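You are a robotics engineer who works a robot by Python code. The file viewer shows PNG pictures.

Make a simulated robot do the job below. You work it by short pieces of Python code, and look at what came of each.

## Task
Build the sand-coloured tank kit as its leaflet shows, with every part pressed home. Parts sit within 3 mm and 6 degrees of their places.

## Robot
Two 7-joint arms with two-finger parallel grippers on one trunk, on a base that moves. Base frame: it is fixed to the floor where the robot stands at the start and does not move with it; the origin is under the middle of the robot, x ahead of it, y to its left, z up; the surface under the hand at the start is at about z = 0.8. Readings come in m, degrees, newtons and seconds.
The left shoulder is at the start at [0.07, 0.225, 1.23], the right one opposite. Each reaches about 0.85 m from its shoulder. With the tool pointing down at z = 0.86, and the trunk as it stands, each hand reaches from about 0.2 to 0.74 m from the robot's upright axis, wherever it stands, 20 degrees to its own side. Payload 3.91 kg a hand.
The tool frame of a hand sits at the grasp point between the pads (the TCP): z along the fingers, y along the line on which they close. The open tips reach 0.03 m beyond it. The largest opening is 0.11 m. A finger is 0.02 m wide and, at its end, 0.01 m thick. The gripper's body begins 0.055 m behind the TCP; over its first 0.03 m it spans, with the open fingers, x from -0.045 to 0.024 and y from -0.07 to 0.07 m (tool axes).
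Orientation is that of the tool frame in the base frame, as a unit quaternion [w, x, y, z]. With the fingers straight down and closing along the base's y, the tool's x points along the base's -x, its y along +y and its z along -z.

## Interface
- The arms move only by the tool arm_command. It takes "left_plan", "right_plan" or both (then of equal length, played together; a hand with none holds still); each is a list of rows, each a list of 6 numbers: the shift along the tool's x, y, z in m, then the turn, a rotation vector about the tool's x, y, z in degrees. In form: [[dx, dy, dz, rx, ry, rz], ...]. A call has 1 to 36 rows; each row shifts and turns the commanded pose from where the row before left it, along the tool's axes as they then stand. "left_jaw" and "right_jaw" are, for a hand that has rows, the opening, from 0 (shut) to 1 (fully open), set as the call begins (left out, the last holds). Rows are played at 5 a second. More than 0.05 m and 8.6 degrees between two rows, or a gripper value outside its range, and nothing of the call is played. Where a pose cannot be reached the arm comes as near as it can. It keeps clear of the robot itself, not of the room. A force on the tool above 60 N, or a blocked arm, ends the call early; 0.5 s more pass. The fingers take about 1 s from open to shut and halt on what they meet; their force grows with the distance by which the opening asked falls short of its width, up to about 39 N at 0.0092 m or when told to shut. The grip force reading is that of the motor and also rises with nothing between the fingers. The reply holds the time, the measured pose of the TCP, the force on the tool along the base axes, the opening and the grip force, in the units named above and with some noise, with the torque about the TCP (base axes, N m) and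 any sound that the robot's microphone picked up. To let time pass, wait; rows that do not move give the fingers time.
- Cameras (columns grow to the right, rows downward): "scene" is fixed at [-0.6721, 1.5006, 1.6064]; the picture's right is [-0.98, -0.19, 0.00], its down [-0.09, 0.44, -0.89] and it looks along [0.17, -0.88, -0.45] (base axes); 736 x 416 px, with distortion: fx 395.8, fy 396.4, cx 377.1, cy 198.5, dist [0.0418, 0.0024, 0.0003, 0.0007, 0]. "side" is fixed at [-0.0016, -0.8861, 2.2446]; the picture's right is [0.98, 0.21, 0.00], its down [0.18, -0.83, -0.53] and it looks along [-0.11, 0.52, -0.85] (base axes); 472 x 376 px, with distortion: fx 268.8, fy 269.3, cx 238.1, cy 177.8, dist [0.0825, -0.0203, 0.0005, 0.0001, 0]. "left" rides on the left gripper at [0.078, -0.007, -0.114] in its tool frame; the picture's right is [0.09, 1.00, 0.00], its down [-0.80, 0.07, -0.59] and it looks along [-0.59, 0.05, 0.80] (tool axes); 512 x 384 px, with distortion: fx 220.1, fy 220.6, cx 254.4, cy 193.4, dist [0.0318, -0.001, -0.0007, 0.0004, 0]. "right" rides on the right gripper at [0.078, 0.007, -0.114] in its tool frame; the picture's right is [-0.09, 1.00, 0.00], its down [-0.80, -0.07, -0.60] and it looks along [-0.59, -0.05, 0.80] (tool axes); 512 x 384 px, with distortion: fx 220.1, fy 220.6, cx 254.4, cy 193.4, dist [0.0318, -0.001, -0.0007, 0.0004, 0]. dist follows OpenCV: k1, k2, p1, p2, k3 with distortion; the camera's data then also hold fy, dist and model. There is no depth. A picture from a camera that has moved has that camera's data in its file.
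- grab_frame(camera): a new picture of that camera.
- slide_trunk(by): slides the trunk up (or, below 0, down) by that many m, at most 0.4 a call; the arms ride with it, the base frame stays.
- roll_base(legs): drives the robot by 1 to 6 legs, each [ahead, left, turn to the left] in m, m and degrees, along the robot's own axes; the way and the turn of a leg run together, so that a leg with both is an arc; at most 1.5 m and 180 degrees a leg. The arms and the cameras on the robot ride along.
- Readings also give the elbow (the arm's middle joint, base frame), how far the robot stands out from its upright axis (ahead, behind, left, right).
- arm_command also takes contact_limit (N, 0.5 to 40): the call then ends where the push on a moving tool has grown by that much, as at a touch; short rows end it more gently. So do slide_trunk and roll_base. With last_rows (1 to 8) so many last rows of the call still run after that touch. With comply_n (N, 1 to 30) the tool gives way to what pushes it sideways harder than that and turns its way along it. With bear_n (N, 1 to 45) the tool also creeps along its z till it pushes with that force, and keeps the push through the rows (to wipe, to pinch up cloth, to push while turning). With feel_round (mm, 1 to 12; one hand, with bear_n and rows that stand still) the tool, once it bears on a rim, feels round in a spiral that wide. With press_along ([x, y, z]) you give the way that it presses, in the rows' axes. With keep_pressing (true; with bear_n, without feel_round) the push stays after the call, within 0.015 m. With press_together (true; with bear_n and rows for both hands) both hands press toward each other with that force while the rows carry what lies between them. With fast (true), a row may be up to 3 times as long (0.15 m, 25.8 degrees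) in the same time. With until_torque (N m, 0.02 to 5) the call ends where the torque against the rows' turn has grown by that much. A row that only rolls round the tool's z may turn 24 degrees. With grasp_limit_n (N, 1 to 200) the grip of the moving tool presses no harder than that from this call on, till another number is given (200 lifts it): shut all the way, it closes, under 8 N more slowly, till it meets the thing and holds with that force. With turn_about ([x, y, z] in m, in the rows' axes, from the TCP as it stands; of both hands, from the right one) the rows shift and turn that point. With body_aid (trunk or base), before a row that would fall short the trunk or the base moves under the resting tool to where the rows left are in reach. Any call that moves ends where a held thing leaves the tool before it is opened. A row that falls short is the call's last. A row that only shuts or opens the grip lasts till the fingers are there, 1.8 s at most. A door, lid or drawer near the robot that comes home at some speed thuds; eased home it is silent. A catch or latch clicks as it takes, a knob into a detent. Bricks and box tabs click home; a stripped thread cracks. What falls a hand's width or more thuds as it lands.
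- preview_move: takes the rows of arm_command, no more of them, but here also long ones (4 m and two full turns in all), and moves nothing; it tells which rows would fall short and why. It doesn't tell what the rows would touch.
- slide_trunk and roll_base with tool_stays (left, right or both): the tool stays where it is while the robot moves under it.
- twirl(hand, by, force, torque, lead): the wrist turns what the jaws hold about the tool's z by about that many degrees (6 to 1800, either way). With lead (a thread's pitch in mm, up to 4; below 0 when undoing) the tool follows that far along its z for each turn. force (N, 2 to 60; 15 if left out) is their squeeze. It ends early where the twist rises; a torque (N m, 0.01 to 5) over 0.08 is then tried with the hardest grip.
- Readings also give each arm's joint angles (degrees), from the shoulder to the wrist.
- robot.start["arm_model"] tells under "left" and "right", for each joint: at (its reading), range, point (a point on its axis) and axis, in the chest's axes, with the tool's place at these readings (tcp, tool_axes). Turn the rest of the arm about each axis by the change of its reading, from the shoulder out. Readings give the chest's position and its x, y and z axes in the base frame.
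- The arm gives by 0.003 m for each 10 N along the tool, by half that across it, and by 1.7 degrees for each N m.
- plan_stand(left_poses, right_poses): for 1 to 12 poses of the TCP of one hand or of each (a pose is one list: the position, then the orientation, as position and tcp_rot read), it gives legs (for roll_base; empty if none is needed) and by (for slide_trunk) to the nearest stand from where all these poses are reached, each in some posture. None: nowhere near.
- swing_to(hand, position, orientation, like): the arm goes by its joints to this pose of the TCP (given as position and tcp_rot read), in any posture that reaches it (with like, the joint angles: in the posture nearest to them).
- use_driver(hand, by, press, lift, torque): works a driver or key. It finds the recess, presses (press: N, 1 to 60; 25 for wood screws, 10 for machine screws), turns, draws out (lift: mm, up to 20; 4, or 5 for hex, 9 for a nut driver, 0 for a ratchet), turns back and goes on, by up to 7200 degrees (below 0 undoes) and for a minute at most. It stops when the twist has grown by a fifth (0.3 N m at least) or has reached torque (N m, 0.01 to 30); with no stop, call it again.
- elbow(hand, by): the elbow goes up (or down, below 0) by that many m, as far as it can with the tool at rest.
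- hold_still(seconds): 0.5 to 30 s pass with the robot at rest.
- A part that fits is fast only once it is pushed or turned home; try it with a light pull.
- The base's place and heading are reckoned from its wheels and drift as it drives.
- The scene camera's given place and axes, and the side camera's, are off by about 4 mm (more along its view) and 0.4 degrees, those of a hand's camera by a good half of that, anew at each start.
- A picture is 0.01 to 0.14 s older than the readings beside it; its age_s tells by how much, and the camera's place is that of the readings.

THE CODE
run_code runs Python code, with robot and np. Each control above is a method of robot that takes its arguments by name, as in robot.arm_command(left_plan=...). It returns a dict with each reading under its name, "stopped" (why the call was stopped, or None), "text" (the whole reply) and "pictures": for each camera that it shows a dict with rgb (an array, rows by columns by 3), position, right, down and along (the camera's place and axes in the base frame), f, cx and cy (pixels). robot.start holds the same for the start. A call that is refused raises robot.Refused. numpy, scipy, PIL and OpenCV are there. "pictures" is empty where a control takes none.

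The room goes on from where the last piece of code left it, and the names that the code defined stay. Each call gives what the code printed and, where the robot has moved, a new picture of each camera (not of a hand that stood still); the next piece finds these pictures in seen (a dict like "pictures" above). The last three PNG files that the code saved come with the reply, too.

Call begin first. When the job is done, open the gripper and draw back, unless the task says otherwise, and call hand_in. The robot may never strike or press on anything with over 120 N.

Request:
begin()

```text
The code runs in /workdir/runs/start0.
time_s: 0.0
left_position: [0.3235, 0.3968, 1.1534]
left_tcp_rot: [0.0, 0.0, 1.0, -0.001]
left_force: [0.0, -0.3, 0.3]
left_moment: [0.02, 0.04, -0.02]
left_grip_width: 0.11
left_grip_force: 0.0
left_joint angles: [18.1, 131.4, -3.0, 124.3, -79.7, 42.2, 120.4]
left_elbow: [0.0293, 0.4504, 1.4234]
right_position: [0.4395, 0.0549, 1.1497]
right_tcp_rot: [-0.001, 0.0, 1.0, 0.0]
right_force: [-0.4, 1.4, 0.3]
right_moment: [0.01, -0.02, -0.01]
right_grip_width: 0.1101
right_grip_force: 0.1
right_joint angles: [146.4, -2.9, -123.7, 92.0, -49.7, 54.9, -172.1]
right_elbow: [0.2425, -0.1961, 1.4737]
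trunk travel left (down, up): [-0.725, 0.215]
robot x, y, heading: [0.0026, -0.0029, -0.3]
stands out: [0.486, 0.265, 0.533, 0.286]
chest position: [0.0037, 0.0019, 1.2297]
chest axes: [[1.0, 0.0, -0.0029], [0.0, 1.0, -0.002], [0.0029, 0.002, 1.0]]
at 0 s; pictures: scene, right, left, side
```

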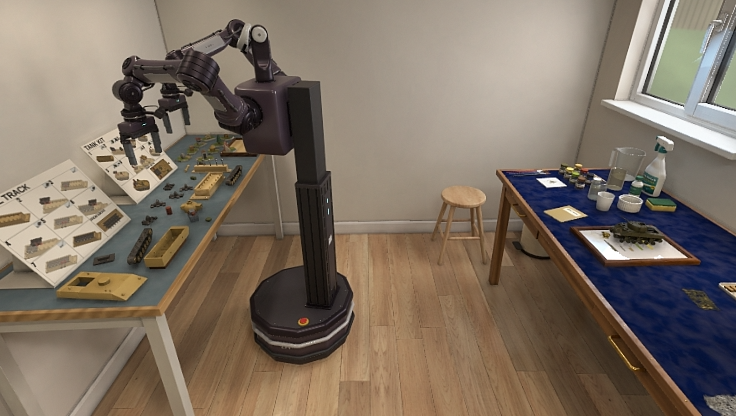

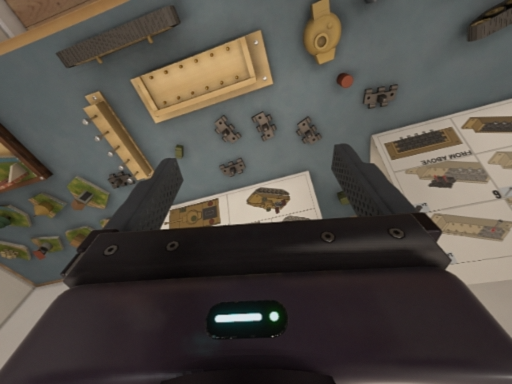

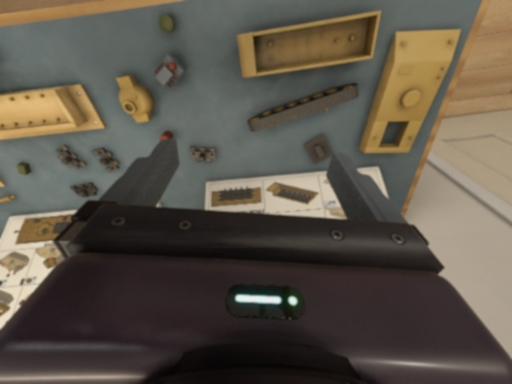

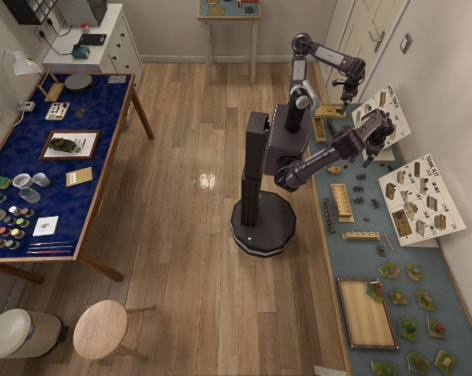

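```python
import cv2, os, json
from PIL import Image
print(robot.start.keys())
for k,v in robot.start.items():
    if k not in('pictures',): print(k, v if k!='text' else '')
print(seen.keys() if 'seen' in globals() else None)
for c,p in robot.start['pictures'].items():
    print(c,{k:v for k,v in p.items() if k!='rgb'})
def up(p,s=3,box=None,name='a.png'):
    im=p['rgb'] if isinstance(p,dict) else p
    if box: im=im[box[1]:box[3],box[0]:box[2]]
    Image.fromarray(np.ascontiguousarray(im)).resize((int(im.shape[1]*s),int(im.shape[0]*s)),Image.LANCZOS).save(name)
P=robot.start['pictures']
up(P['scene'],4,(0,110,290,330),'a.png')
up(P['side'],5,(290,70,472,376),'b.png')
up(P['right'],3,None,'c.png')
```

```text
dict_keys(['stopped', 'text', 'time_s', 'left_position', 'left_tcp_rot', 'left_force', 'left_moment', 'left_grip_width', 'left_grip_force', 'left_joint angles', 'left_elbow', 'right_position', 'right_tcp_rot', 'right_force', 'right_moment', 'right_grip_width', 'right_grip_force', 'right_joint angles', 'right_elbow', 'trunk travel left (down, up)', 'robot x, y, heading', 'stands out', 'chest position', 'chest axes', 'pictures', 'arm_model'])
stopped None
text 
time_s 0.0
left_position [0.3235, 0.3968, 1.1534]
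left_tcp_rot [0.0, 0.0, 1.0, -0.001]
left_force [0.0, -0.3, 0.3]
left_moment [0.02, 0.04, -0.02]
left_grip_width 0.11
left_grip_force 0.0
left_joint angles [18.1, 131.4, -3.0, 124.3, -79.7, 42.2, 120.4]
left_elbow [0.0293, 0.4504, 1.4234]
right_position [0.4395, 0.0549, 1.1497]
right_tcp_rot [-0.001, 0.0, 1.0, 0.0]
right_force [-0.4, 1.4, 0.3]
right_moment [0.01, -0.02, -0.01]
right_grip_width 0.1101
right_grip_force 0.1
right_joint angles [146.4, -2.9, -123.7, 92.0, -49.7, 54.9, -172.1]
right_elbow [0.2425, -0.1961, 1.4737]
trunk travel left (down, up) [-0.725, 0.215]
robot x, y, heading [0.0026, -0.0029, -0.3]
stands out [0.486, 0.265, 0.533, 0.286]
chest position [0.0037, 0.0019, 1.2297]
chest axes [[1.0, 0.0, -0.0029], [0.0, 1.0, -0.002], [0.0029, 0.002, 1.0]]
arm_model {'left': {'at': [18.06, 131.43, -3.02, 124.33, -79.73, 42.23, 120.41], 'range': [[-66.0, 170.0], [-23.0, 147.0], [-147.0, 147.0], [2.0, 144.0], [-84.0, 84.0], [-115.0, 115.0], [-172.0, 172.0]], 'point': [[0.0665, 0.1525, 0.0007], [0.0665, 0.2225, 0.0008], [0.0478, 0.2899, 0.0575], [0.0236, 0.4478, 0.1953], [0.2904, 0.3483, 0.1723], [0.3162, 0.3919, 0.1169], [0.3165, 0.392, 0.0619]], 'axis': [[0.0, -1.0, -0.002], [0.9499, -0.0006, 0.3127], [0.2069, -0.7485, -0.63], [0.1841, 0.6622, -0.7264], [-0.371, -0.6375, -0.6752], [-0.8628, 0.5055, -0.0032], [-0.005, -0.0021, 1.0]], 'slides': [False, False, False, False, False, False, False], 'tcp': [0.3171, 0.3923, -0.0731], 'tool_axes': [[-1.0, -0.0008, -0.005], [-0.0008, 1.0, 0.0021], [0.005, 0.0021, -1.0]]}, 'right': {'at': [146.37, -2.87, -123.66, 91.96, -49.74, 54.91, -172.09], 'range': [[-66.0, 170.0], [-23.0, 147.0], [-147.0, 147.0], [2.0, 144.0], [-84.0, 84.0], [-115.0, 115.0], [-172.0, 172.0]], 'point': [[0.0665, -0.1575, 0.0001], [0.0665, -0.2275, -0.0001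], [0.116, -0.2231, 0.0749], [0.2405, -0.1963, 0.2432], [0.3716, 0.0417, 0.155], [0.4326, 0.0503, 0.1122], [0.4328, 0.0505, 0.0572]], 'axis': [[0.0, -1.0, -0.002], [0.8343, 0.0011, -0.5514], [0.5507, 0.0484, 0.8333], [-0.7096, 0.5528, 0.4369], [0.5654, 0.0768, 0.8212], [-0.1378, 0.9905, 0.0023], [0.0049, 0.003, -1.0]], 'slides': [False, False, False, False, False, False, False], 'tcp': [0.4335, 0.0509, -0.0778], 'tool_axes': [[-1.0, -0.0001, -0.0049], [-0.0001, 1.0, 0.003], [0.0049, 0.003, -1.0]]}}
dict_keys(['scene', 'right', 'left', 'side'])
scene {'position': array([-0.6721,  1.5006,  1.6064]), 'right': array([-0.9819, -0.1893,  0.    ]), 'down': array([-0.0853,  0.4426, -0.8926]), 'along': array([ 0.169 , -0.8765, -0.4508]), 'f': 395.8, 'cx': 377.1, 'cy': 198.5, 'fy': 396.4, 'dist': array([0.0418, 0.0024, 0.0003, 0.0007, 0.    ]), 'model': 'radial', 'age_s': 0.016}
right {'position': array([0.3636, 0.0627, 1.2628]), 'right': array([ 8.820e-02,  9.961e-01, -7.000e-04]), 'down': array([ 0.8015, -0.0705,  0.5938]), 'along': array([ 0.5914, -0.0529, -0.8047]), 'f': 220.1, 'cx': 254.4, 'cy': 193.4, 'fy': 220.6, 'dist': array([ 0.0318, -0.001 , -0.0007,  0.0004,  0.    ]), 'model': 'radial', 'age_s': 0.022}
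left {'position': array([0.2465, 0.3912, 1.2677]), 'right': array([-0.0883,  0.9961, -0.0021]), 'down': array([0.8018, 0.0724, 0.5932]), 'along': array([ 0.5911,  0.0506, -0.8051]), 'f': 220.1, 'cx': 254.4, 'cy': 193.4, 'fy': 220.6, 'dist': array([ 0.0318, -0.001 , -0.0007,  0.0004,  0.    ]), 'model': 'radial', 'age_s': 0.044}
side {'position': array([-1.6000e-03, -8.8610e-01,  2.2446e+00]), 'right': array([0.9777, 0.2102, 0.    ]), 'down': array([ 0.1782, -0.8288, -0.5303]), 'along': array([-0.1115,  0.5185, -0.8478]), 'f': 268.8, 'cx': 238.1, 'cy': 177.8, 'fy': 269.3, 'dist': array([ 0.0825, -0.0203,  0.0005,  0.0001,  0.    ]), 'model': 'radial', 'age_s': 0.038}
at 0 s; pictures: a.png, b.png, c.png
```

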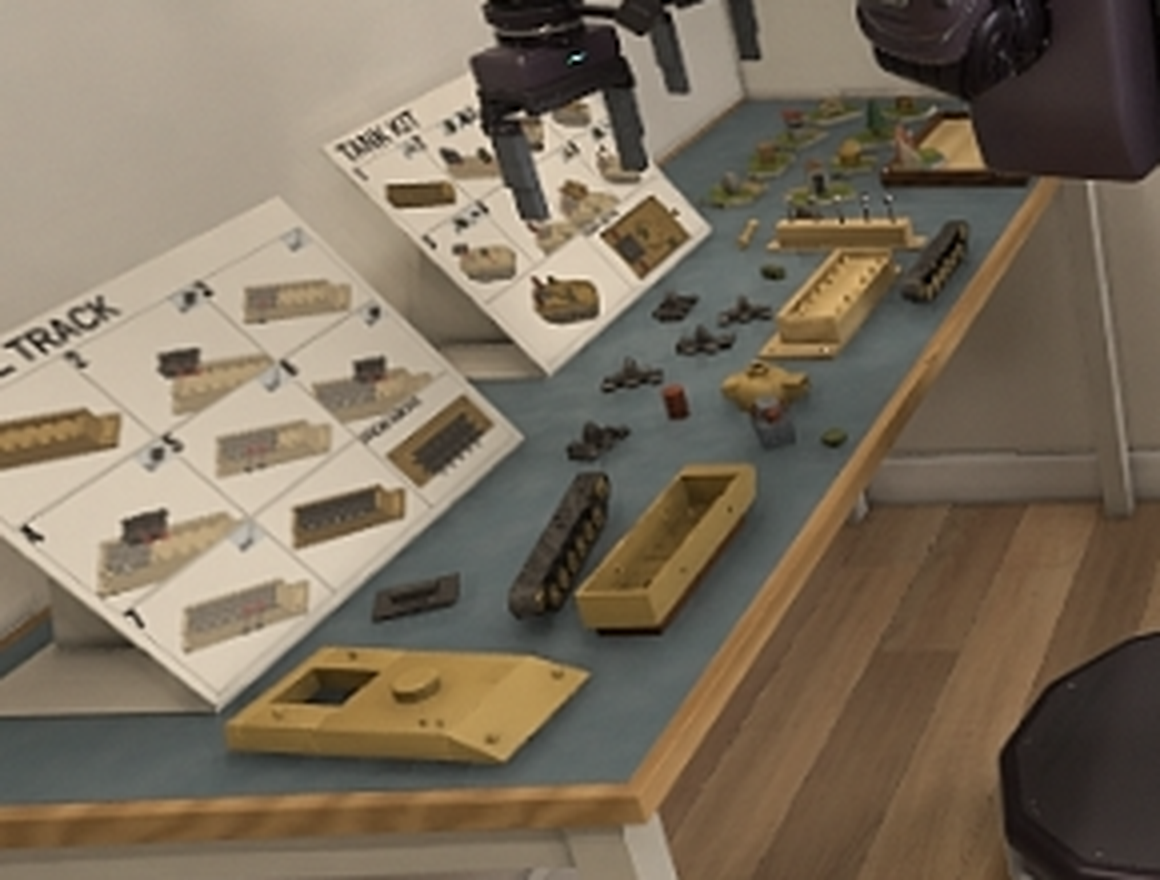

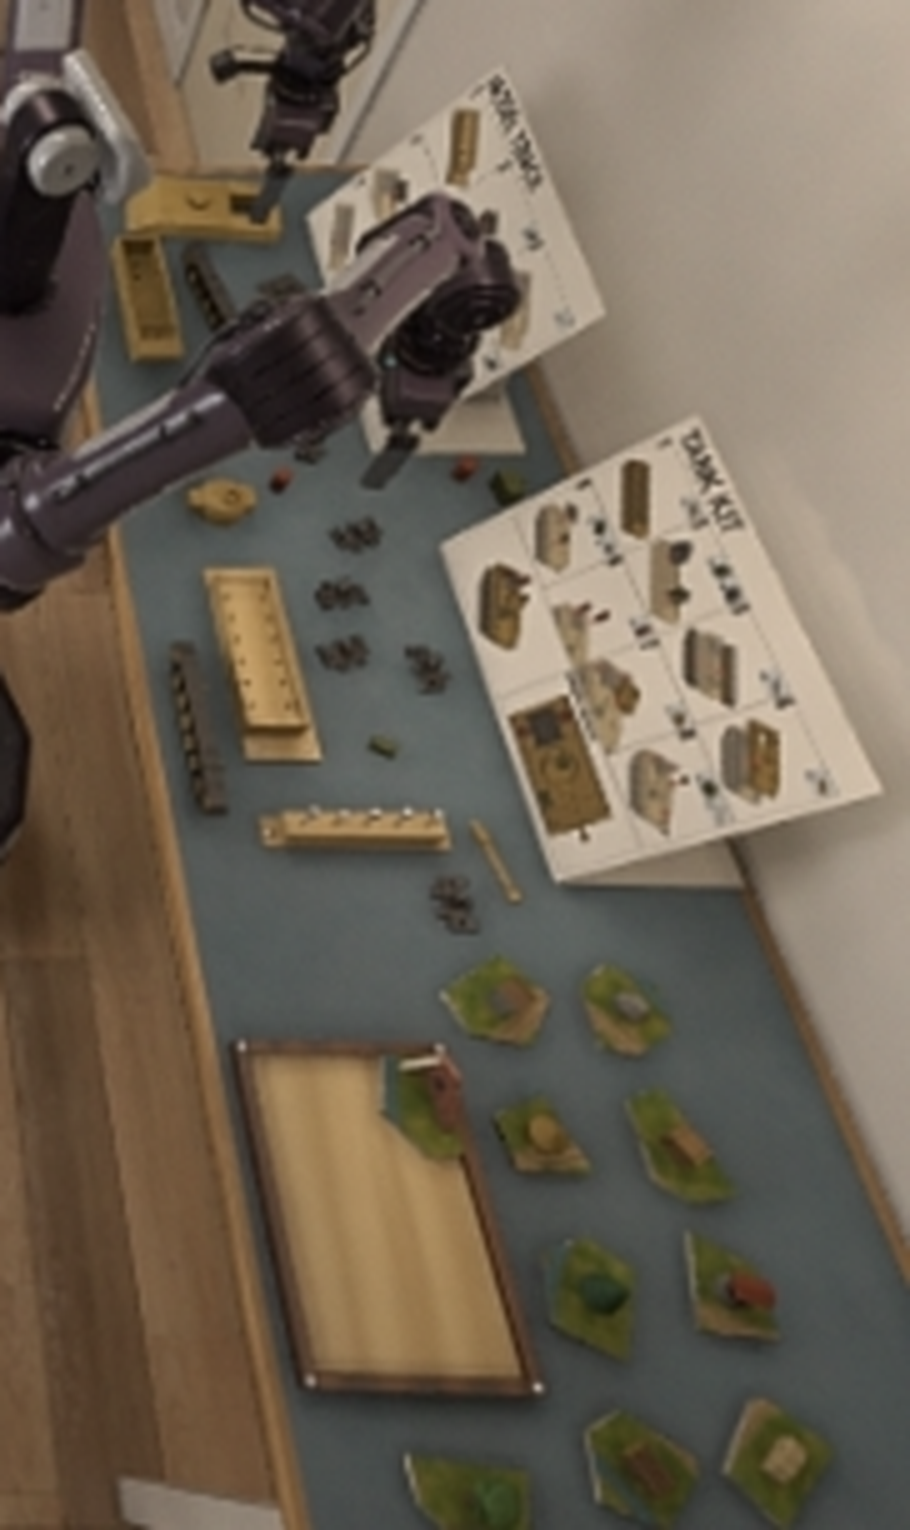

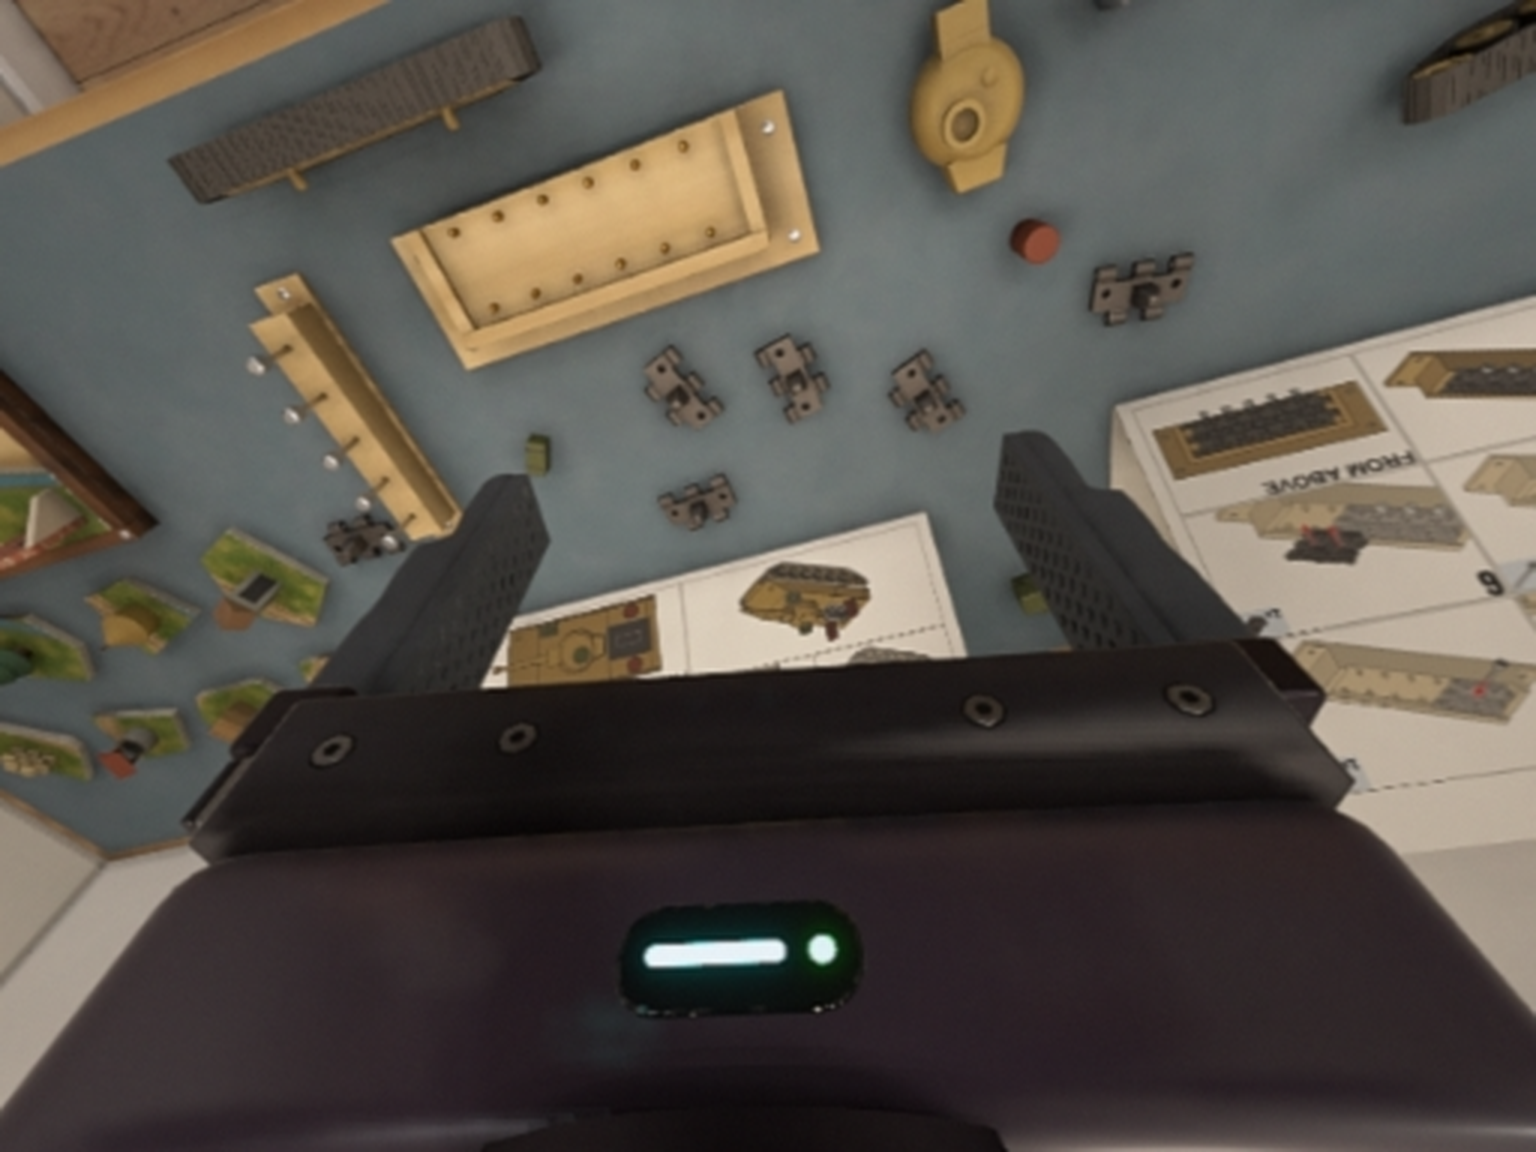

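```python
from scipy.spatial.transform import Rotation as Rot
from scipy.optimize import least_squares
import time, pickle
np.set_printoptions(precision=4,suppress=True,linewidth=160)
def q2R(q): return Rot.from_quat([q[1],q[2],q[3],q[0]]).as_matrix()
def R2q(R):
    q=Rot.from_matrix(R).as_quat(); return [float(q[3]),float(q[0]),float(q[1]),float(q[2])]
def camR(p): return np.array([p['right'],p['down'],p['along']])
def Kof(p): return np.array([[p['f'],0,p['cx']],[0,p.get('fy',p['f']),p['cy']],[0,0,1.]])
def proj(p,X):
    X=np.asarray(X,float); sh=X.shape[:-1]
    Y=(X.reshape(-1,3)-p['position'])@camR(p).T
    z=np.where(Y[:,2]>1e-4,Y[:,2],np.nan)
    x=Y[:,0]/z;y=Y[:,1]/z
    k1,k2,p1,p2,k3=p['dist']; r2=x*x+y*y
    r2=np.where(r2>4,np.nan,r2)
    f=1+k1*r2+k2*r2*r2+k3*r2**3
    xd=x*f+2*p1*x*y+p2*(r2+2*x*x); yd=y*f+p1*(r2+2*y*y)+2*p2*x*y
    return np.stack([xd*p['f']+p['cx'],yd*p.get('fy',p['f'])+p['cy']],-1).reshape(sh+(2,))
def ray(p,uv):
    n=cv2.undistortPoints(np.array([[uv]],float),Kof(p),np.array(p['dist'],float))[0,0]
    d=camR(p).T@np.array([n[0],n[1],1.]); return d/np.linalg.norm(d)
def onz(p,uv,z):
    d=ray(p,uv); return p['position']+d*(z-p['position'][2])/d[2]
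def tri(obs):
    A=np.zeros((3,3));b=np.zeros(3)
    for p,uv in obs:
        d=ray(p,uv);M=np.eye(3)-np.outer(d,d);A+=M;b+=M@p['position']
    X=np.linalg.solve(A,b)
    return X,[np.round(proj(p,X)-np.array(uv),1) for p,uv in obs]
def warp(p,O,U,V,w,h,interp=cv2.INTER_CUBIC):
    j,i=np.meshgrid(np.arange(w),np.arange(h))
    X=np.array(O)+j[...,None]*np.array(U)+i[...,None]*np.array(V)
    uv=np.nan_to_num(proj(p,X),nan=-100).astype(np.float32)
    return cv2.remap(np.ascontiguousarray(p['rgb']),uv[...,0],uv[...,1],interp)
def ortho(p,c,z,half=(0.1,0.1),res=0.00025,grid=0.02,name=None,gain=1.0,marks=()):
    # picture up = +x, picture left = +y
    h=int(2*half[0]/res);w=int(2*half[1]/res)
    O=np.array([c[0]+half[0],c[1]+half[1],z])
    im=warp(p,O,[0,-res,0],[-res,0,0],w,h)
    if gain!=1: im=np.clip(im.astype(float)*gain,0,255).astype(np.uint8)
    im=np.ascontiguousarray(im)
    if grid:
        xs=np.arange(np.ceil((c[0]-half[0])/grid),np.floor((c[0]+half[0])/grid)+1)*grid
        ys=np.arange(np.ceil((c[1]-half[1])/grid),np.floor((c[1]+half[1])/grid)+1)*grid
        for x in xs:
            r=int(round((O[0]-x)/res)); cv2.putText(im,'%.3f'%x,(2,r-2),0,0.42,(255,255,0),1)
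            for y in ys:
                cc=int(round((O[1]-y)/res)); cv2.drawMarker(im,(cc,r),(0,255,255),cv2.MARKER_CROSS,7,1)
        for y in ys:
            cc=int(round((O[1]-y)/res)); cv2.putText(im,'%.3f'%y,(cc-20,12),0,0.42,(255,255,0),1)
    for m in marks:
        cv2.drawMarker(im,(int(round((O[1]-m[1])/res)),int(round((O[0]-m[0])/res))),(255,0,0),cv2.MARKER_TILTED_CROSS,9,1)
    if name: Image.fromarray(im).save(name)
    return im
ortho(P['right'],(0.5,0.0),0.8,(0.3,0.5),0.0007,0.1,'a.png')
ortho(P['left'],(0.4,0.4),0.8,(0.3,0.45),0.0007,0.1,'b.png')
S=P['side'];C=P['scene']
for nm,a,b in [('TL',(290+697/5,70+415/5),(325/4,110+145/4)),('BL',(290+441/5,70+545/5),(548/4,110+375/4)),('BR',(290+556/5,70+882/5),(712/4,110+230/4))]:
    print(nm,tri([(S,a),(C,b)]))
for nm,a,b in [('TR',(290+605/5,70+315/5),(278/4,110+197/4)),('BL',(290+306/5,70+215/5),(220/4,110+710/4))]:
    print(nm,tri([(S,a),(C,b)]))
```

```text
TL (array([0.8003, 0.2004, 1.06  ]), [array([-0.8,  0.5]), array([-1.1, -0.6])])
BL (array([0.6571, 0.1714, 0.7964]), [array([-0.6,  0.3]), array([-0.9, -0.3])])
BR (array([ 0.7481, -0.2396,  0.7942]), [array([-0.6,  0.2]), array([-0.6, -0.2])])
TR (array([0.7255, 0.3292, 1.0584]), [array([-0.7,  0.5]), array([-1.2, -0.6])])
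BL (array([0.4953, 0.712 , 0.7997]), [array([-0.6,  0.4]), array([-1.8, -0.5])])
at 0 s; pictures: a.png, b.png
```

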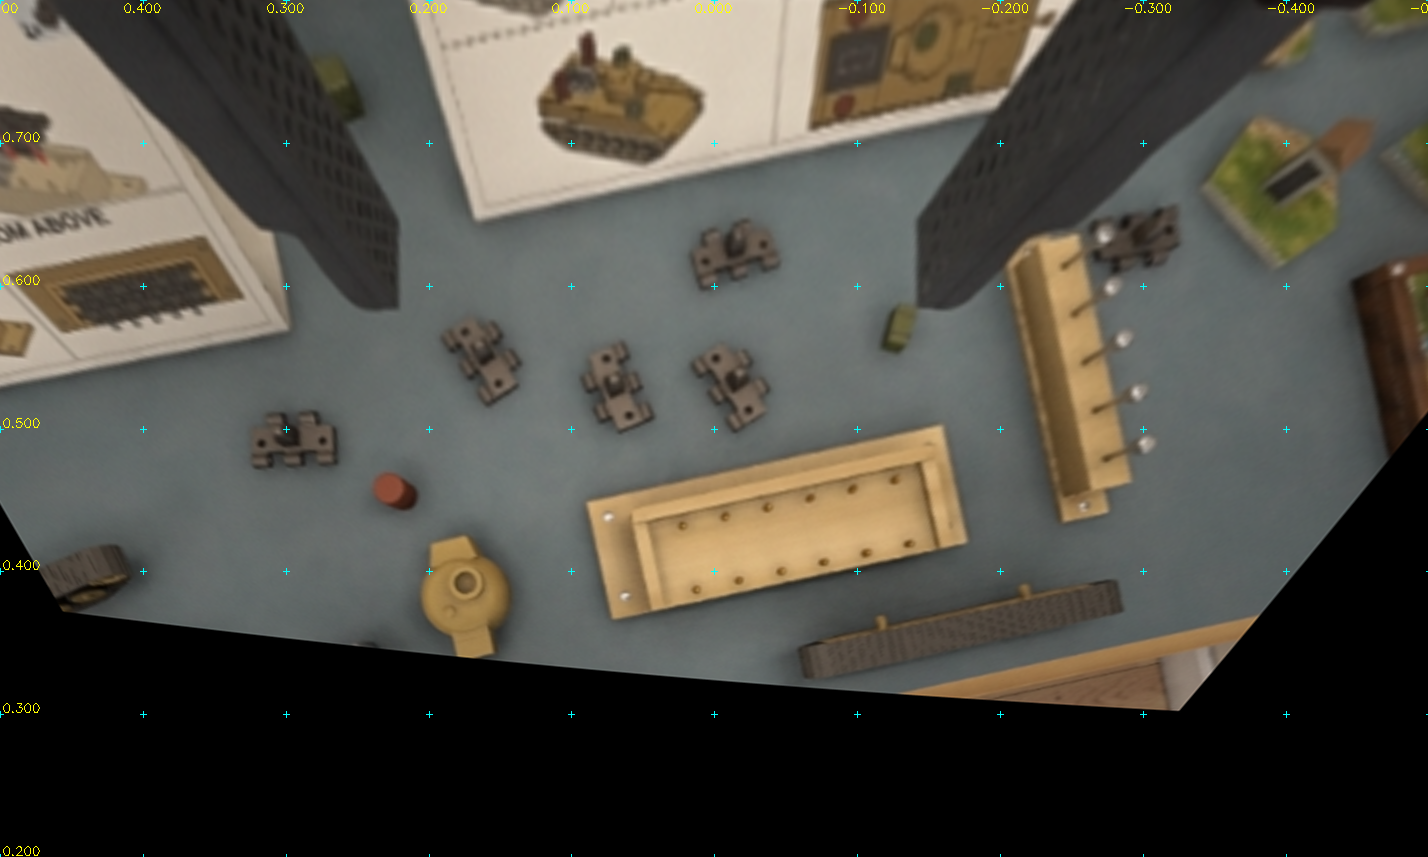

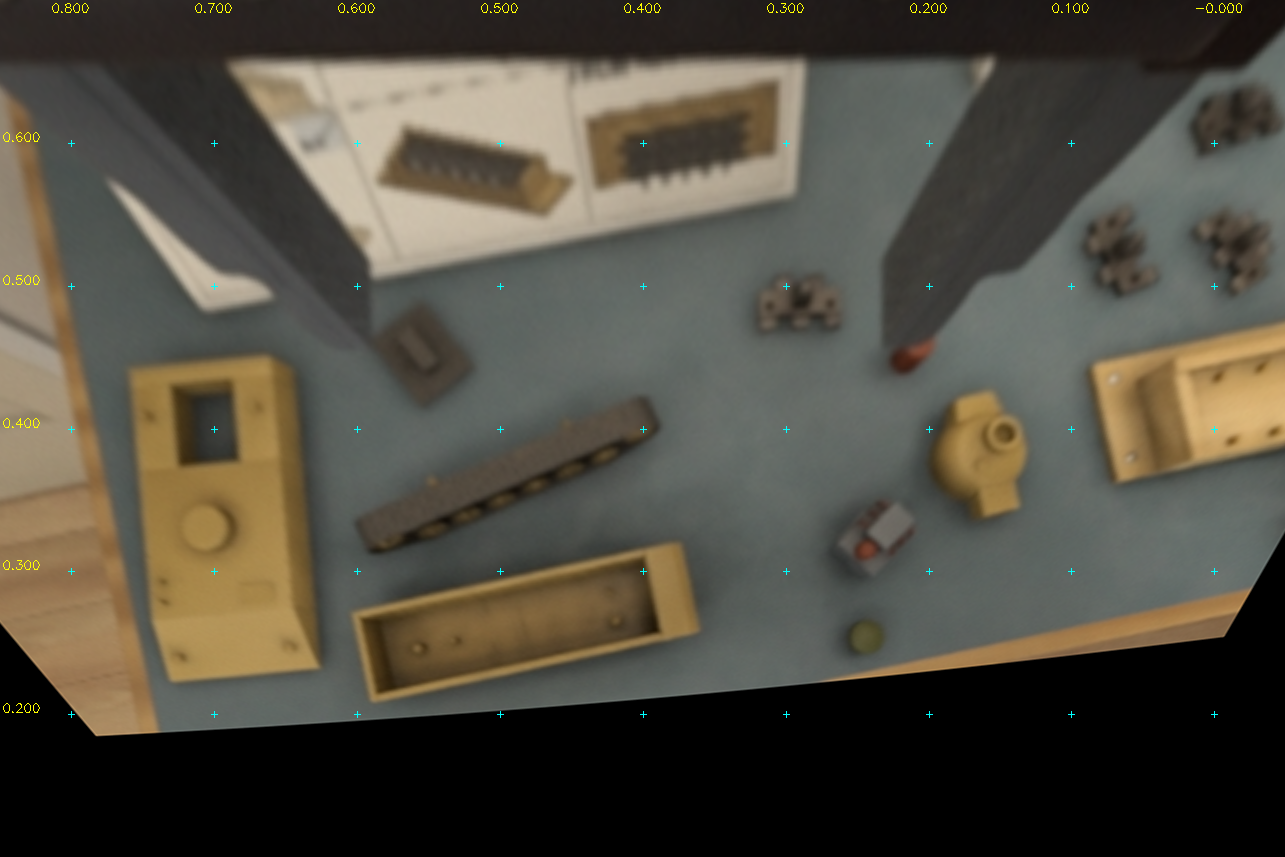

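```python
ST=dict(robot.start)
LOG=[]
def upd(r):
    global ST
    ST.update({k:v for k,v in r.items() if k!='pictures'}); return r
def pos(h): return np.array(ST[h+'_position'],float)
def ori(h): return q2R(ST[h+'_tcp_rot'])
def Rz(a): return Rot.from_euler('z',a,degrees=True).as_matrix()
def Ry(a): return Rot.from_euler('y',a,degrees=True).as_matrix()
def Rx(a): return Rot.from_euler('x',a,degrees=True).as_matrix()
RD=np.diag([-1.,1,-1])
def down(yaw=0,pitch=0,roll=0):
    # pitch>0: fingers lean ahead (+x of the yawed frame)
    return Rz(yaw)@Ry(-pitch)@Rx(roll)@RD
def rows_to(p0,R0,p1,R1,step=0.03,astep=6.5,nmin=1):
    p1=np.array(p1,float)
    rv=Rot.from_matrix(R0.T@R1).as_rotvec()
    n=max(nmin,int(np.ceil(np.linalg.norm(p1-p0)/step)),int(np.ceil(np.degrees(np.linalg.norm(rv))/astep)))
    rows=[];R=R0.copy()
    for i in range(n):
        d=R.T@((p1-p0)/n)
        rows.append([float(x) for x in list(d)+list(np.degrees(rv/n))])
        R=R@Rot.from_rotvec(rv/n).as_matrix()
    return rows
def brief(h,r=None):
    R=ori(h); 
    s='%s p=%s z=%s y=%s F=%s M=%s w=%.4f gf=%.1f'%(h,pos(h),np.round(R[:,2],3),np.round(R[:,1],3),ST[h+'_force'],ST[h+'_moment'],ST[h+'_grip_width'],ST[h+'_grip_force'])
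    if r is not None:
        if r.get('stopped'): s+=' STOP:'+str(r['stopped'])
        ex=[l for l in r['text'].split('\n') if not any(l.startswith(k) for k in('time_s','left_','right_','trunk travel','robot x','stands out','chest '))]
        if ex: s+=' | '+' / '.join(ex)
    print(s)
def cmd(h,rows,jaw=None,quiet=False,**kw):
    a={h+'_plan':rows}
    if jaw is not None: a[h+'_jaw']=float(jaw)
    a.update(kw)
    r=upd(robot.arm_command(**a))
    if not quiet or r.get('stopped'): brief(h,r)
    return r
def goto(h,p,R=None,jaw=None,step=0.03,astep=6.5,quiet=False,**kw):
    if R is None: R=ori(h)
    rows=rows_to(pos(h),ori(h),p,R,step,astep)
    while rows:
        r=cmd(h,rows[:36],jaw,quiet,**kw); rows=rows[36:]
        if r.get('stopped'): break
    return r
def prev(h,p,R):
    rows=rows_to(pos(h),ori(h),p,R,0.04,8)
    if len(rows)>36: rows=rows_to(pos(h),ori(h),p,R,0.1,20)
    r=robot.preview_move(**{h+'_plan':rows}); print(r['text']); return r
def grab(c):
    r=robot.grab_frame(camera=c); upd(r); return r['pictures'][c]
LB=np.array([0.6571,0.1714,0.7964]);LU=np.array([0.7481,-0.2396,0.7942])-LB;LV=np.array([0.8003,0.2004,1.06])-LB
LN=np.cross(LU,LV);LN/=np.linalg.norm(LN);print(LN)
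CAMT={'right':np.array([0.078,0.007,-0.114]),'left':np.array([0.078,-0.007,-0.114])}
R=down(12.5,42)
c=LB+LU/2+LV/2+LN*0.30
p=c-R@CAMT['right'];print(p)
r=prev('right',p,R)
```

```text
[-0.8534 -0.1916  0.4847]
[ 0.6507 -0.0548  1.04  ]
right hand would fall short: row 4, 5, 6, 7 (row 4: joint 3, 7 at its end (1 is at the shoulder); short by 0.006 m and 1.0 degrees; another posture of the arm reaches the last pose; with body_aid the robot looks for a place from which the rows are in reach)
at 0 s; pictures: scene, side
```

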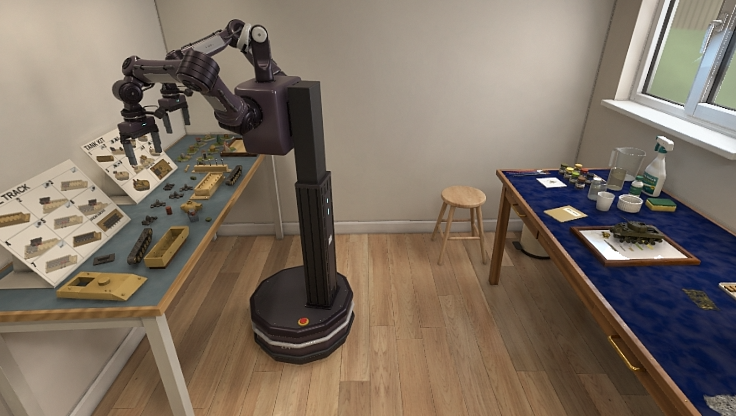

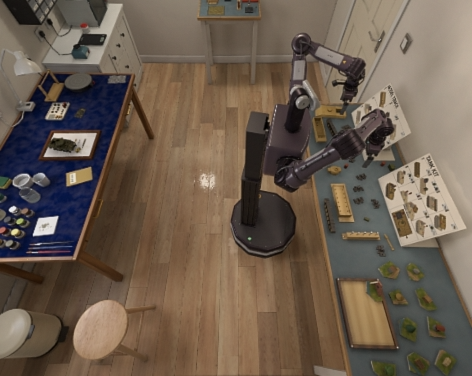

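```python
AM=robot.start['arm_model']
def rodr(a,t):
    a=np.asarray(a,float);a=a/np.linalg.norm(a);K=np.array([[0,-a[2],a[1]],[a[2],0,-a[0]],[-a[1],a[0],0]])
    return np.eye(3)+np.sin(t)*K+(1-np.cos(t))*K@K
def fk(h,q,full=False,dz=0):
    m=AM[h];R=np.eye(3);t=np.zeros(3);pts=[];axs=[]
    for i in range(7):
        p=np.array(m['point'][i]);Ri=rodr(m['axis'][i],np.radians(q[i]-m['at'][i]))
        pts.append(R@p+t);axs.append(R@np.array(m['axis'][i]))
        t=R@(p-Ri@p)+t;R=R@Ri
    Rc=np.array(ST['chest axes']).T;pc=np.array(ST['chest position'])+[0,0,dz]
    tp=Rc@(R@np.array(m['tcp'])+t)+pc; TR=Rc@R@np.array(m['tool_axes']).T
    if full: return tp,TR,np.array([Rc@x+pc for x in pts]),np.array([Rc@a for a in axs])
    return tp,TR
def ik(h,p,R,q0,dz=0,iters=60,center=0.0):
    rg=np.array(AM[h]['range']);q=np.array(q0,float);mid=rg.mean(1);hw=(rg[:,1]-rg[:,0])/2
    for it in range(iters):
        tp,TR,pts,axs=fk(h,q,True,dz)
        e=np.r_[p-tp,0.3*Rot.from_matrix(R@TR.T).as_rotvec()]
        J=np.vstack([np.cross(axs,tp-pts).T,0.3*axs.T])
        Ji=J.T@np.linalg.inv(J@J.T+1e-4*np.eye(6))
        dq=Ji@e
        if center and it<iters-8:
            u=(q-mid)/hw; g=-center*u**5
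            dq+=(np.eye(7)-Ji@J)@g
        m=np.abs(dq).max()
        if m>0.3: dq*=0.3/m
        q=np.clip(q+np.degrees(dq),rg[:,0],rg[:,1])
        if not center and np.linalg.norm(e)<2e-4: break
    tp,TR=fk(h,q,dz=dz)
    err=np.linalg.norm(np.r_[p-tp,0.3*Rot.from_matrix(R@TR.T).as_rotvec()])
    return q,err
def margin(h,q):
    rg=np.array(AM[h]['range']);return np.minimum(q-rg[:,0],rg[:,1]-q).min()
def iks(h,p,R,n=14,dz=0,show=4):
    rg=np.array(AM[h]['range']);rs=np.random.RandomState(0);out=[]
    for k in range(n):
        q0=np.array(ST[h+'_joint angles']) if k==0 else rg[:,0]+(rg[:,1]-rg[:,0])*(0.15+0.7*rs.rand(7))
        q,e=ik(h,np.array(p,float),R,q0,dz,60,0.3)
        if e<1.5e-3 and not any(np.abs(q-o).max()<12 for o in out): out.append(q)
    out.sort(key=lambda q:-margin(h,q))
    for q in out[:show]: print('  ',np.round(q),'margin %.0f'%margin(h,q),'elbow',np.round(fk(h,q,True,dz)[2][3],2))
    return out
print(fk('right',ST['right_joint angles']))
print('cam low'); o1=iks('right',p,R)
R2=down(192.5,-79); p2=c-R2@CAMT['right']; print('cam high',p2,R2[:,2]); o2=iks('right',p2,R2)
for yaw in (0,45,90,135,180,-135,-90,-45):
    print(yaw); iks('right',[0.42,-0.1,0.87],down(yaw),n=8,show=2)
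```

```text
(array([0.4369, 0.0525, 1.1503]), array([[-1.    , -0.0009,  0.0023],
       [-0.0009,  1.    ,  0.0001],
       [-0.0023,  0.0001, -1.    ]]))
cam low
   [ 38.  -1. -13.  90. -49. -82.  52.] margin 22 elbow [ 0.27 -0.21  1.  ]
   [ 35.  -3. -14.  92. -34. -83.  38.] margin 20 elbow [ 0.26 -0.21  1.  ]
   [ 32.  -4. -16.  94. -14. -84.  19.] margin 19 elbow [ 0.25 -0.2   0.99]
   [ 81.  28. -75.  87. -66. -36. 122.] margin 18 elbow [ 0.34 -0.35  1.19]
cam high [ 0.6114 -0.0492  0.9742] [ 0.9584  0.2125 -0.1908]
   [  58.   38.  -97.  101.   38.  -46. -121.] margin 43 elbow [ 0.28 -0.39  1.1 ]
   [ -2. -17. -12. 104.   2. -25. 162.] margin 6 elbow [ 0.08 -0.14  0.94]
0
   [  87.   31. -105.  104.  -75.   -6.  163.] margin 9 elbow [ 0.34 -0.36  1.21]
   [   5.    4.  -25.  111.   13. -114.   13.] margin 1 elbow [ 0.11 -0.24  0.93]
45
   [  92.   29. -111.  105.  -70.   -3.  120.] margin 14 elbow [ 0.34 -0.36  1.23]
   [   5.    3.  -25.  111.   12. -114.  -31.] margin 1 elbow [ 0.11 -0.23  0.93]
90
   [   5.    4.  -26.  111.   14. -114.  -78.] margin 1 elbow [ 0.11 -0.24  0.93]
135
   [  94.   29. -113.  106.  -68.   -2.   31.] margin 16 elbow [ 0.34 -0.35  1.24]
   [   2.   -2.  -18.  111.   -4. -114. -113.] margin 1 elbow [ 0.1  -0.21  0.93]
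180
   [  94.   29. -113.  106.  -68.   -2.  -14.] margin 16 elbow [ 0.34 -0.35  1.24]
   [   1.  -10.  -10.  111.  -24. -115. -148.] margin 0 elbow [ 0.09 -0.17  0.94]
-135
   [  94.   29. -113.  106.  -68.   -2.  -59.] margin 16 elbow [ 0.34 -0.35  1.24]
-90
   [  95.   28. -114.  106.  -68.   -2. -104.] margin 16 elbow [ 0.34 -0.35  1.24]
   [   6.    5.  -27.  111.   18. -115.  100.] margin 0 elbow [ 0.12 -0.24  0.93]
-45
   [  99.   26. -120.  106.  -63.    1. -147.] margin 21 elbow [ 0.34 -0.34  1.26]
   [   6.    5.  -27.  111.   17. -115.   56.] margin 0 elbow [ 0.12 -0.24  0.93]
at 0 s; pictures: none, as the robot has not moved
```

```python
r=goto('right',[0.44,-0.05,1.15],down(-85));print(ST['right_joint angles'])
r=goto('right',[0.44,-0.10,1.13],down(-167.5));print(ST['right_joint angles'])
A1=r['pictures']['right']
prev('right',p2,R2)
up(A1,3,None,'a.png')
```

```text
right p=[ 0.44   -0.0512  1.1501] z=[ 0.    -0.006 -1.   ] y=[ 0.996  0.09  -0.   ] F=[0.4, -0.1, 0.0] M=[-0.02, 0.0, -0.01] w=0.1101 gf=0.0 | right joints allow a turn about the tool's z of: [280.0, -90.0]
[140.5, 17.3, -116.9, 102.5, -70.5, 44.3, -103.9]
right p=[ 0.4404 -0.0996  1.1281] z=[-0.     0.002 -1.   ] y=[ 0.209 -0.978 -0.002] F=[0.6, -0.6, -1.0] M=[0.03, -0.01, -0.01] w=0.1101 gf=0.1 | right joints allow a turn about the tool's z of: [200.0, -160.0]
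[139.5, 25.7, -119.7, 108.2, -70.8, 39.8, -24.4]
Traceback (most recent call last):
  File "code5", line 4, in <module>
    A1=r['pictures']['right']
       ~~~~~~~~~~~~~^^^^^^^^^
KeyError: 'right'
at 7 s; pictures: scene, right, side
```

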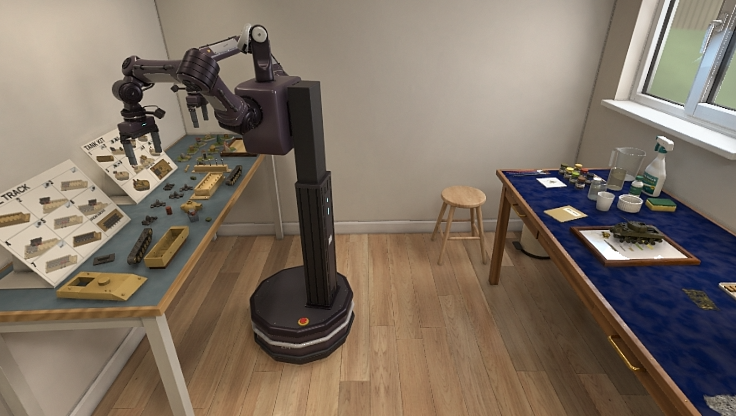

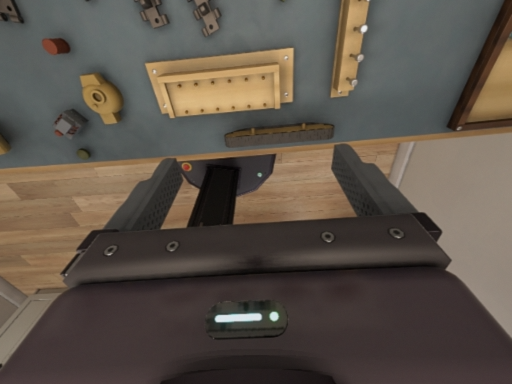

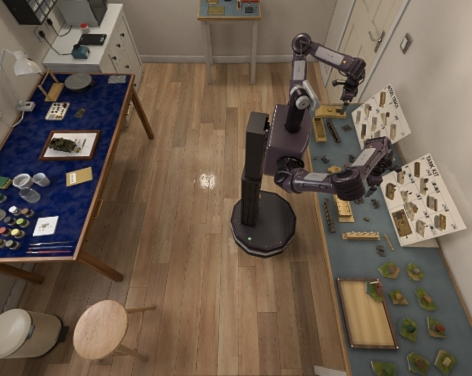

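```python
A1=seen['right']
r=prev('right',p2,R2)
if 'fall short' not in r['text']:
    goto('right',p2,R2);print(ST['right_joint angles'])
    L0=grab('right')
    up(L0,3,(0,0,512,260),'a.png')
```

```text
every row is in reach
right p=[ 0.6101 -0.0493  0.9753] z=[ 0.957  0.219 -0.191] y=[ 0.223 -0.975 -0.002] F=[1.0, -0.6, -0.5] M=[-0.01, -0.04, -0.01] w=0.1101 gf=0.1 | right joints allow a turn about the tool's z of: [360.0, -100.0]
[102.7, 19.9, -147.2, 103.7, 28.0, -62.6, -66.3]
at 10 s; pictures: scene, right, side, a.png
```

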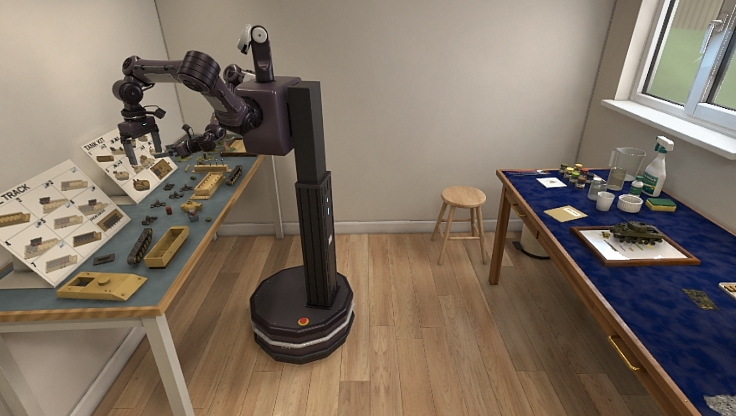

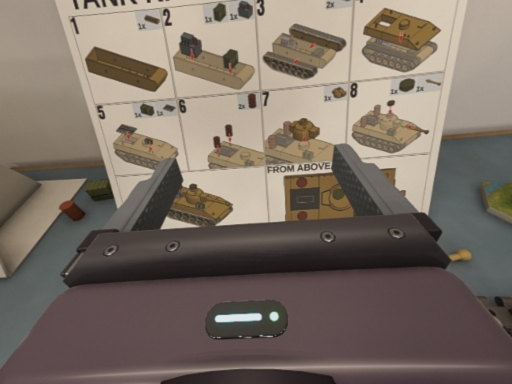

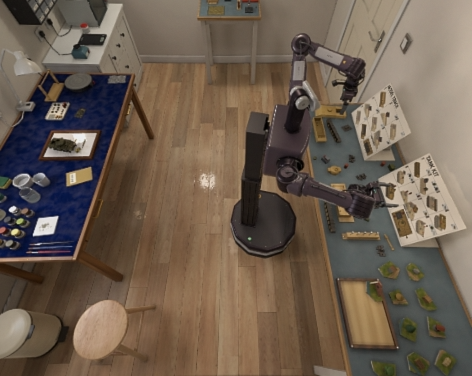

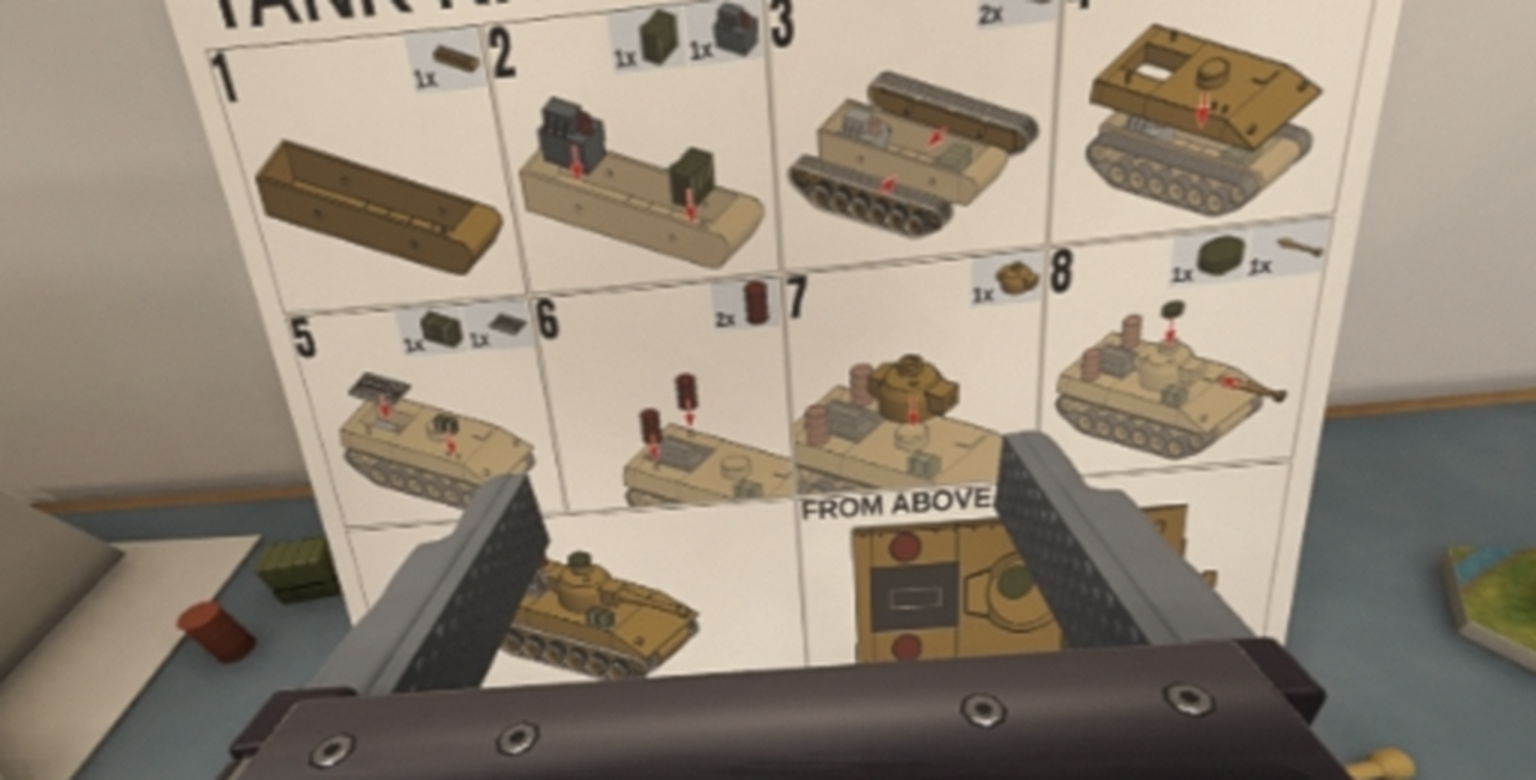

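```python
def hand_pts(p,R):
    pts=[]
    for sx in(-0.01,0.01):
        for sy in(-0.065,0.065): pts.append([sx,sy,0.03])
    for sx in(-0.045,0.024):
        for sy in(-0.07,0.07): pts+= [[sx,sy,-0.055],[sx,sy,-0.12]]
    pts+=[[0.1,0,-0.10],[0.1,0,-0.14]]
    return np.array(pts)@R.T+p
Lu=LU/np.linalg.norm(LU);Lv=LV/np.linalg.norm(LV)
def leafpose(u,v,d,elev):
    R=down(192.5,-(90-elev))
    T=LB+Lu*u+Lv*v
    dirc=R@np.array([-np.sin(np.radians(16)),0,np.cos(np.radians(16))])
    c=T-dirc*d
    p=c-R@CAMT['right']
    hp=hand_pts(p,R)
    return p,R,((hp-LB)@LN).min(),hp[:,2].min()
def leafimg(pic,u0,u1,v0,v1,res=0.00016,name=None):
    im=warp(pic,LB+Lu*u0+Lv*v1,Lu*res,-Lv*res,int((u1-u0)/res),int((v1-v0)/res))
    if name: Image.fromarray(im).save(name)
    return im
LP={}
for nm,(u,v) in {'a':(0.11,0.225),'b':(0.31,0.225)}.items():
    p,R,cl,zl=leafpose(u,v,0.185,20);print(p,cl,zl)
    if cl>0.025 and 'fall short' not in prev('right',p,R)['text']:
        goto('right',p,R);LP[nm]=grab('right')
        leafimg(LP[nm],u-0.115,u+0.115,v-0.065,v+0.07,name=nm+'.png')
```

```text
[0.7187 0.0775 0.9891] 0.027467165525067266 0.9655962709738866
every row is in reach
right p=[0.7187 0.0783 0.9909] z=[ 0.92   0.202 -0.335] y=[ 0.214 -0.977  0.   ] F=[-0.5, -0.7, -0.4] M=[0.03, -0.02, -0.01] w=0.1101 gf=0.0 | right joints allow a turn about the tool's z of: [190.0, -160.0]
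[ 0.7619 -0.1178  0.988 ] 0.027467165525067165 0.9645510396029728
every row is in reach
right p=[ 0.7607 -0.1169  0.9845] z=[ 0.917  0.206 -0.343] y=[ 0.218 -0.976 -0.003] F=[-0.1, -0.4, 0.4] M=[-0.01, -0.02, 0.0] w=0.1101 gf=0.0 | right joints allow a turn about the tool's z of: [300.0, -130.0]
at 14 s; pictures: scene, right, side, a.png, b.png
```

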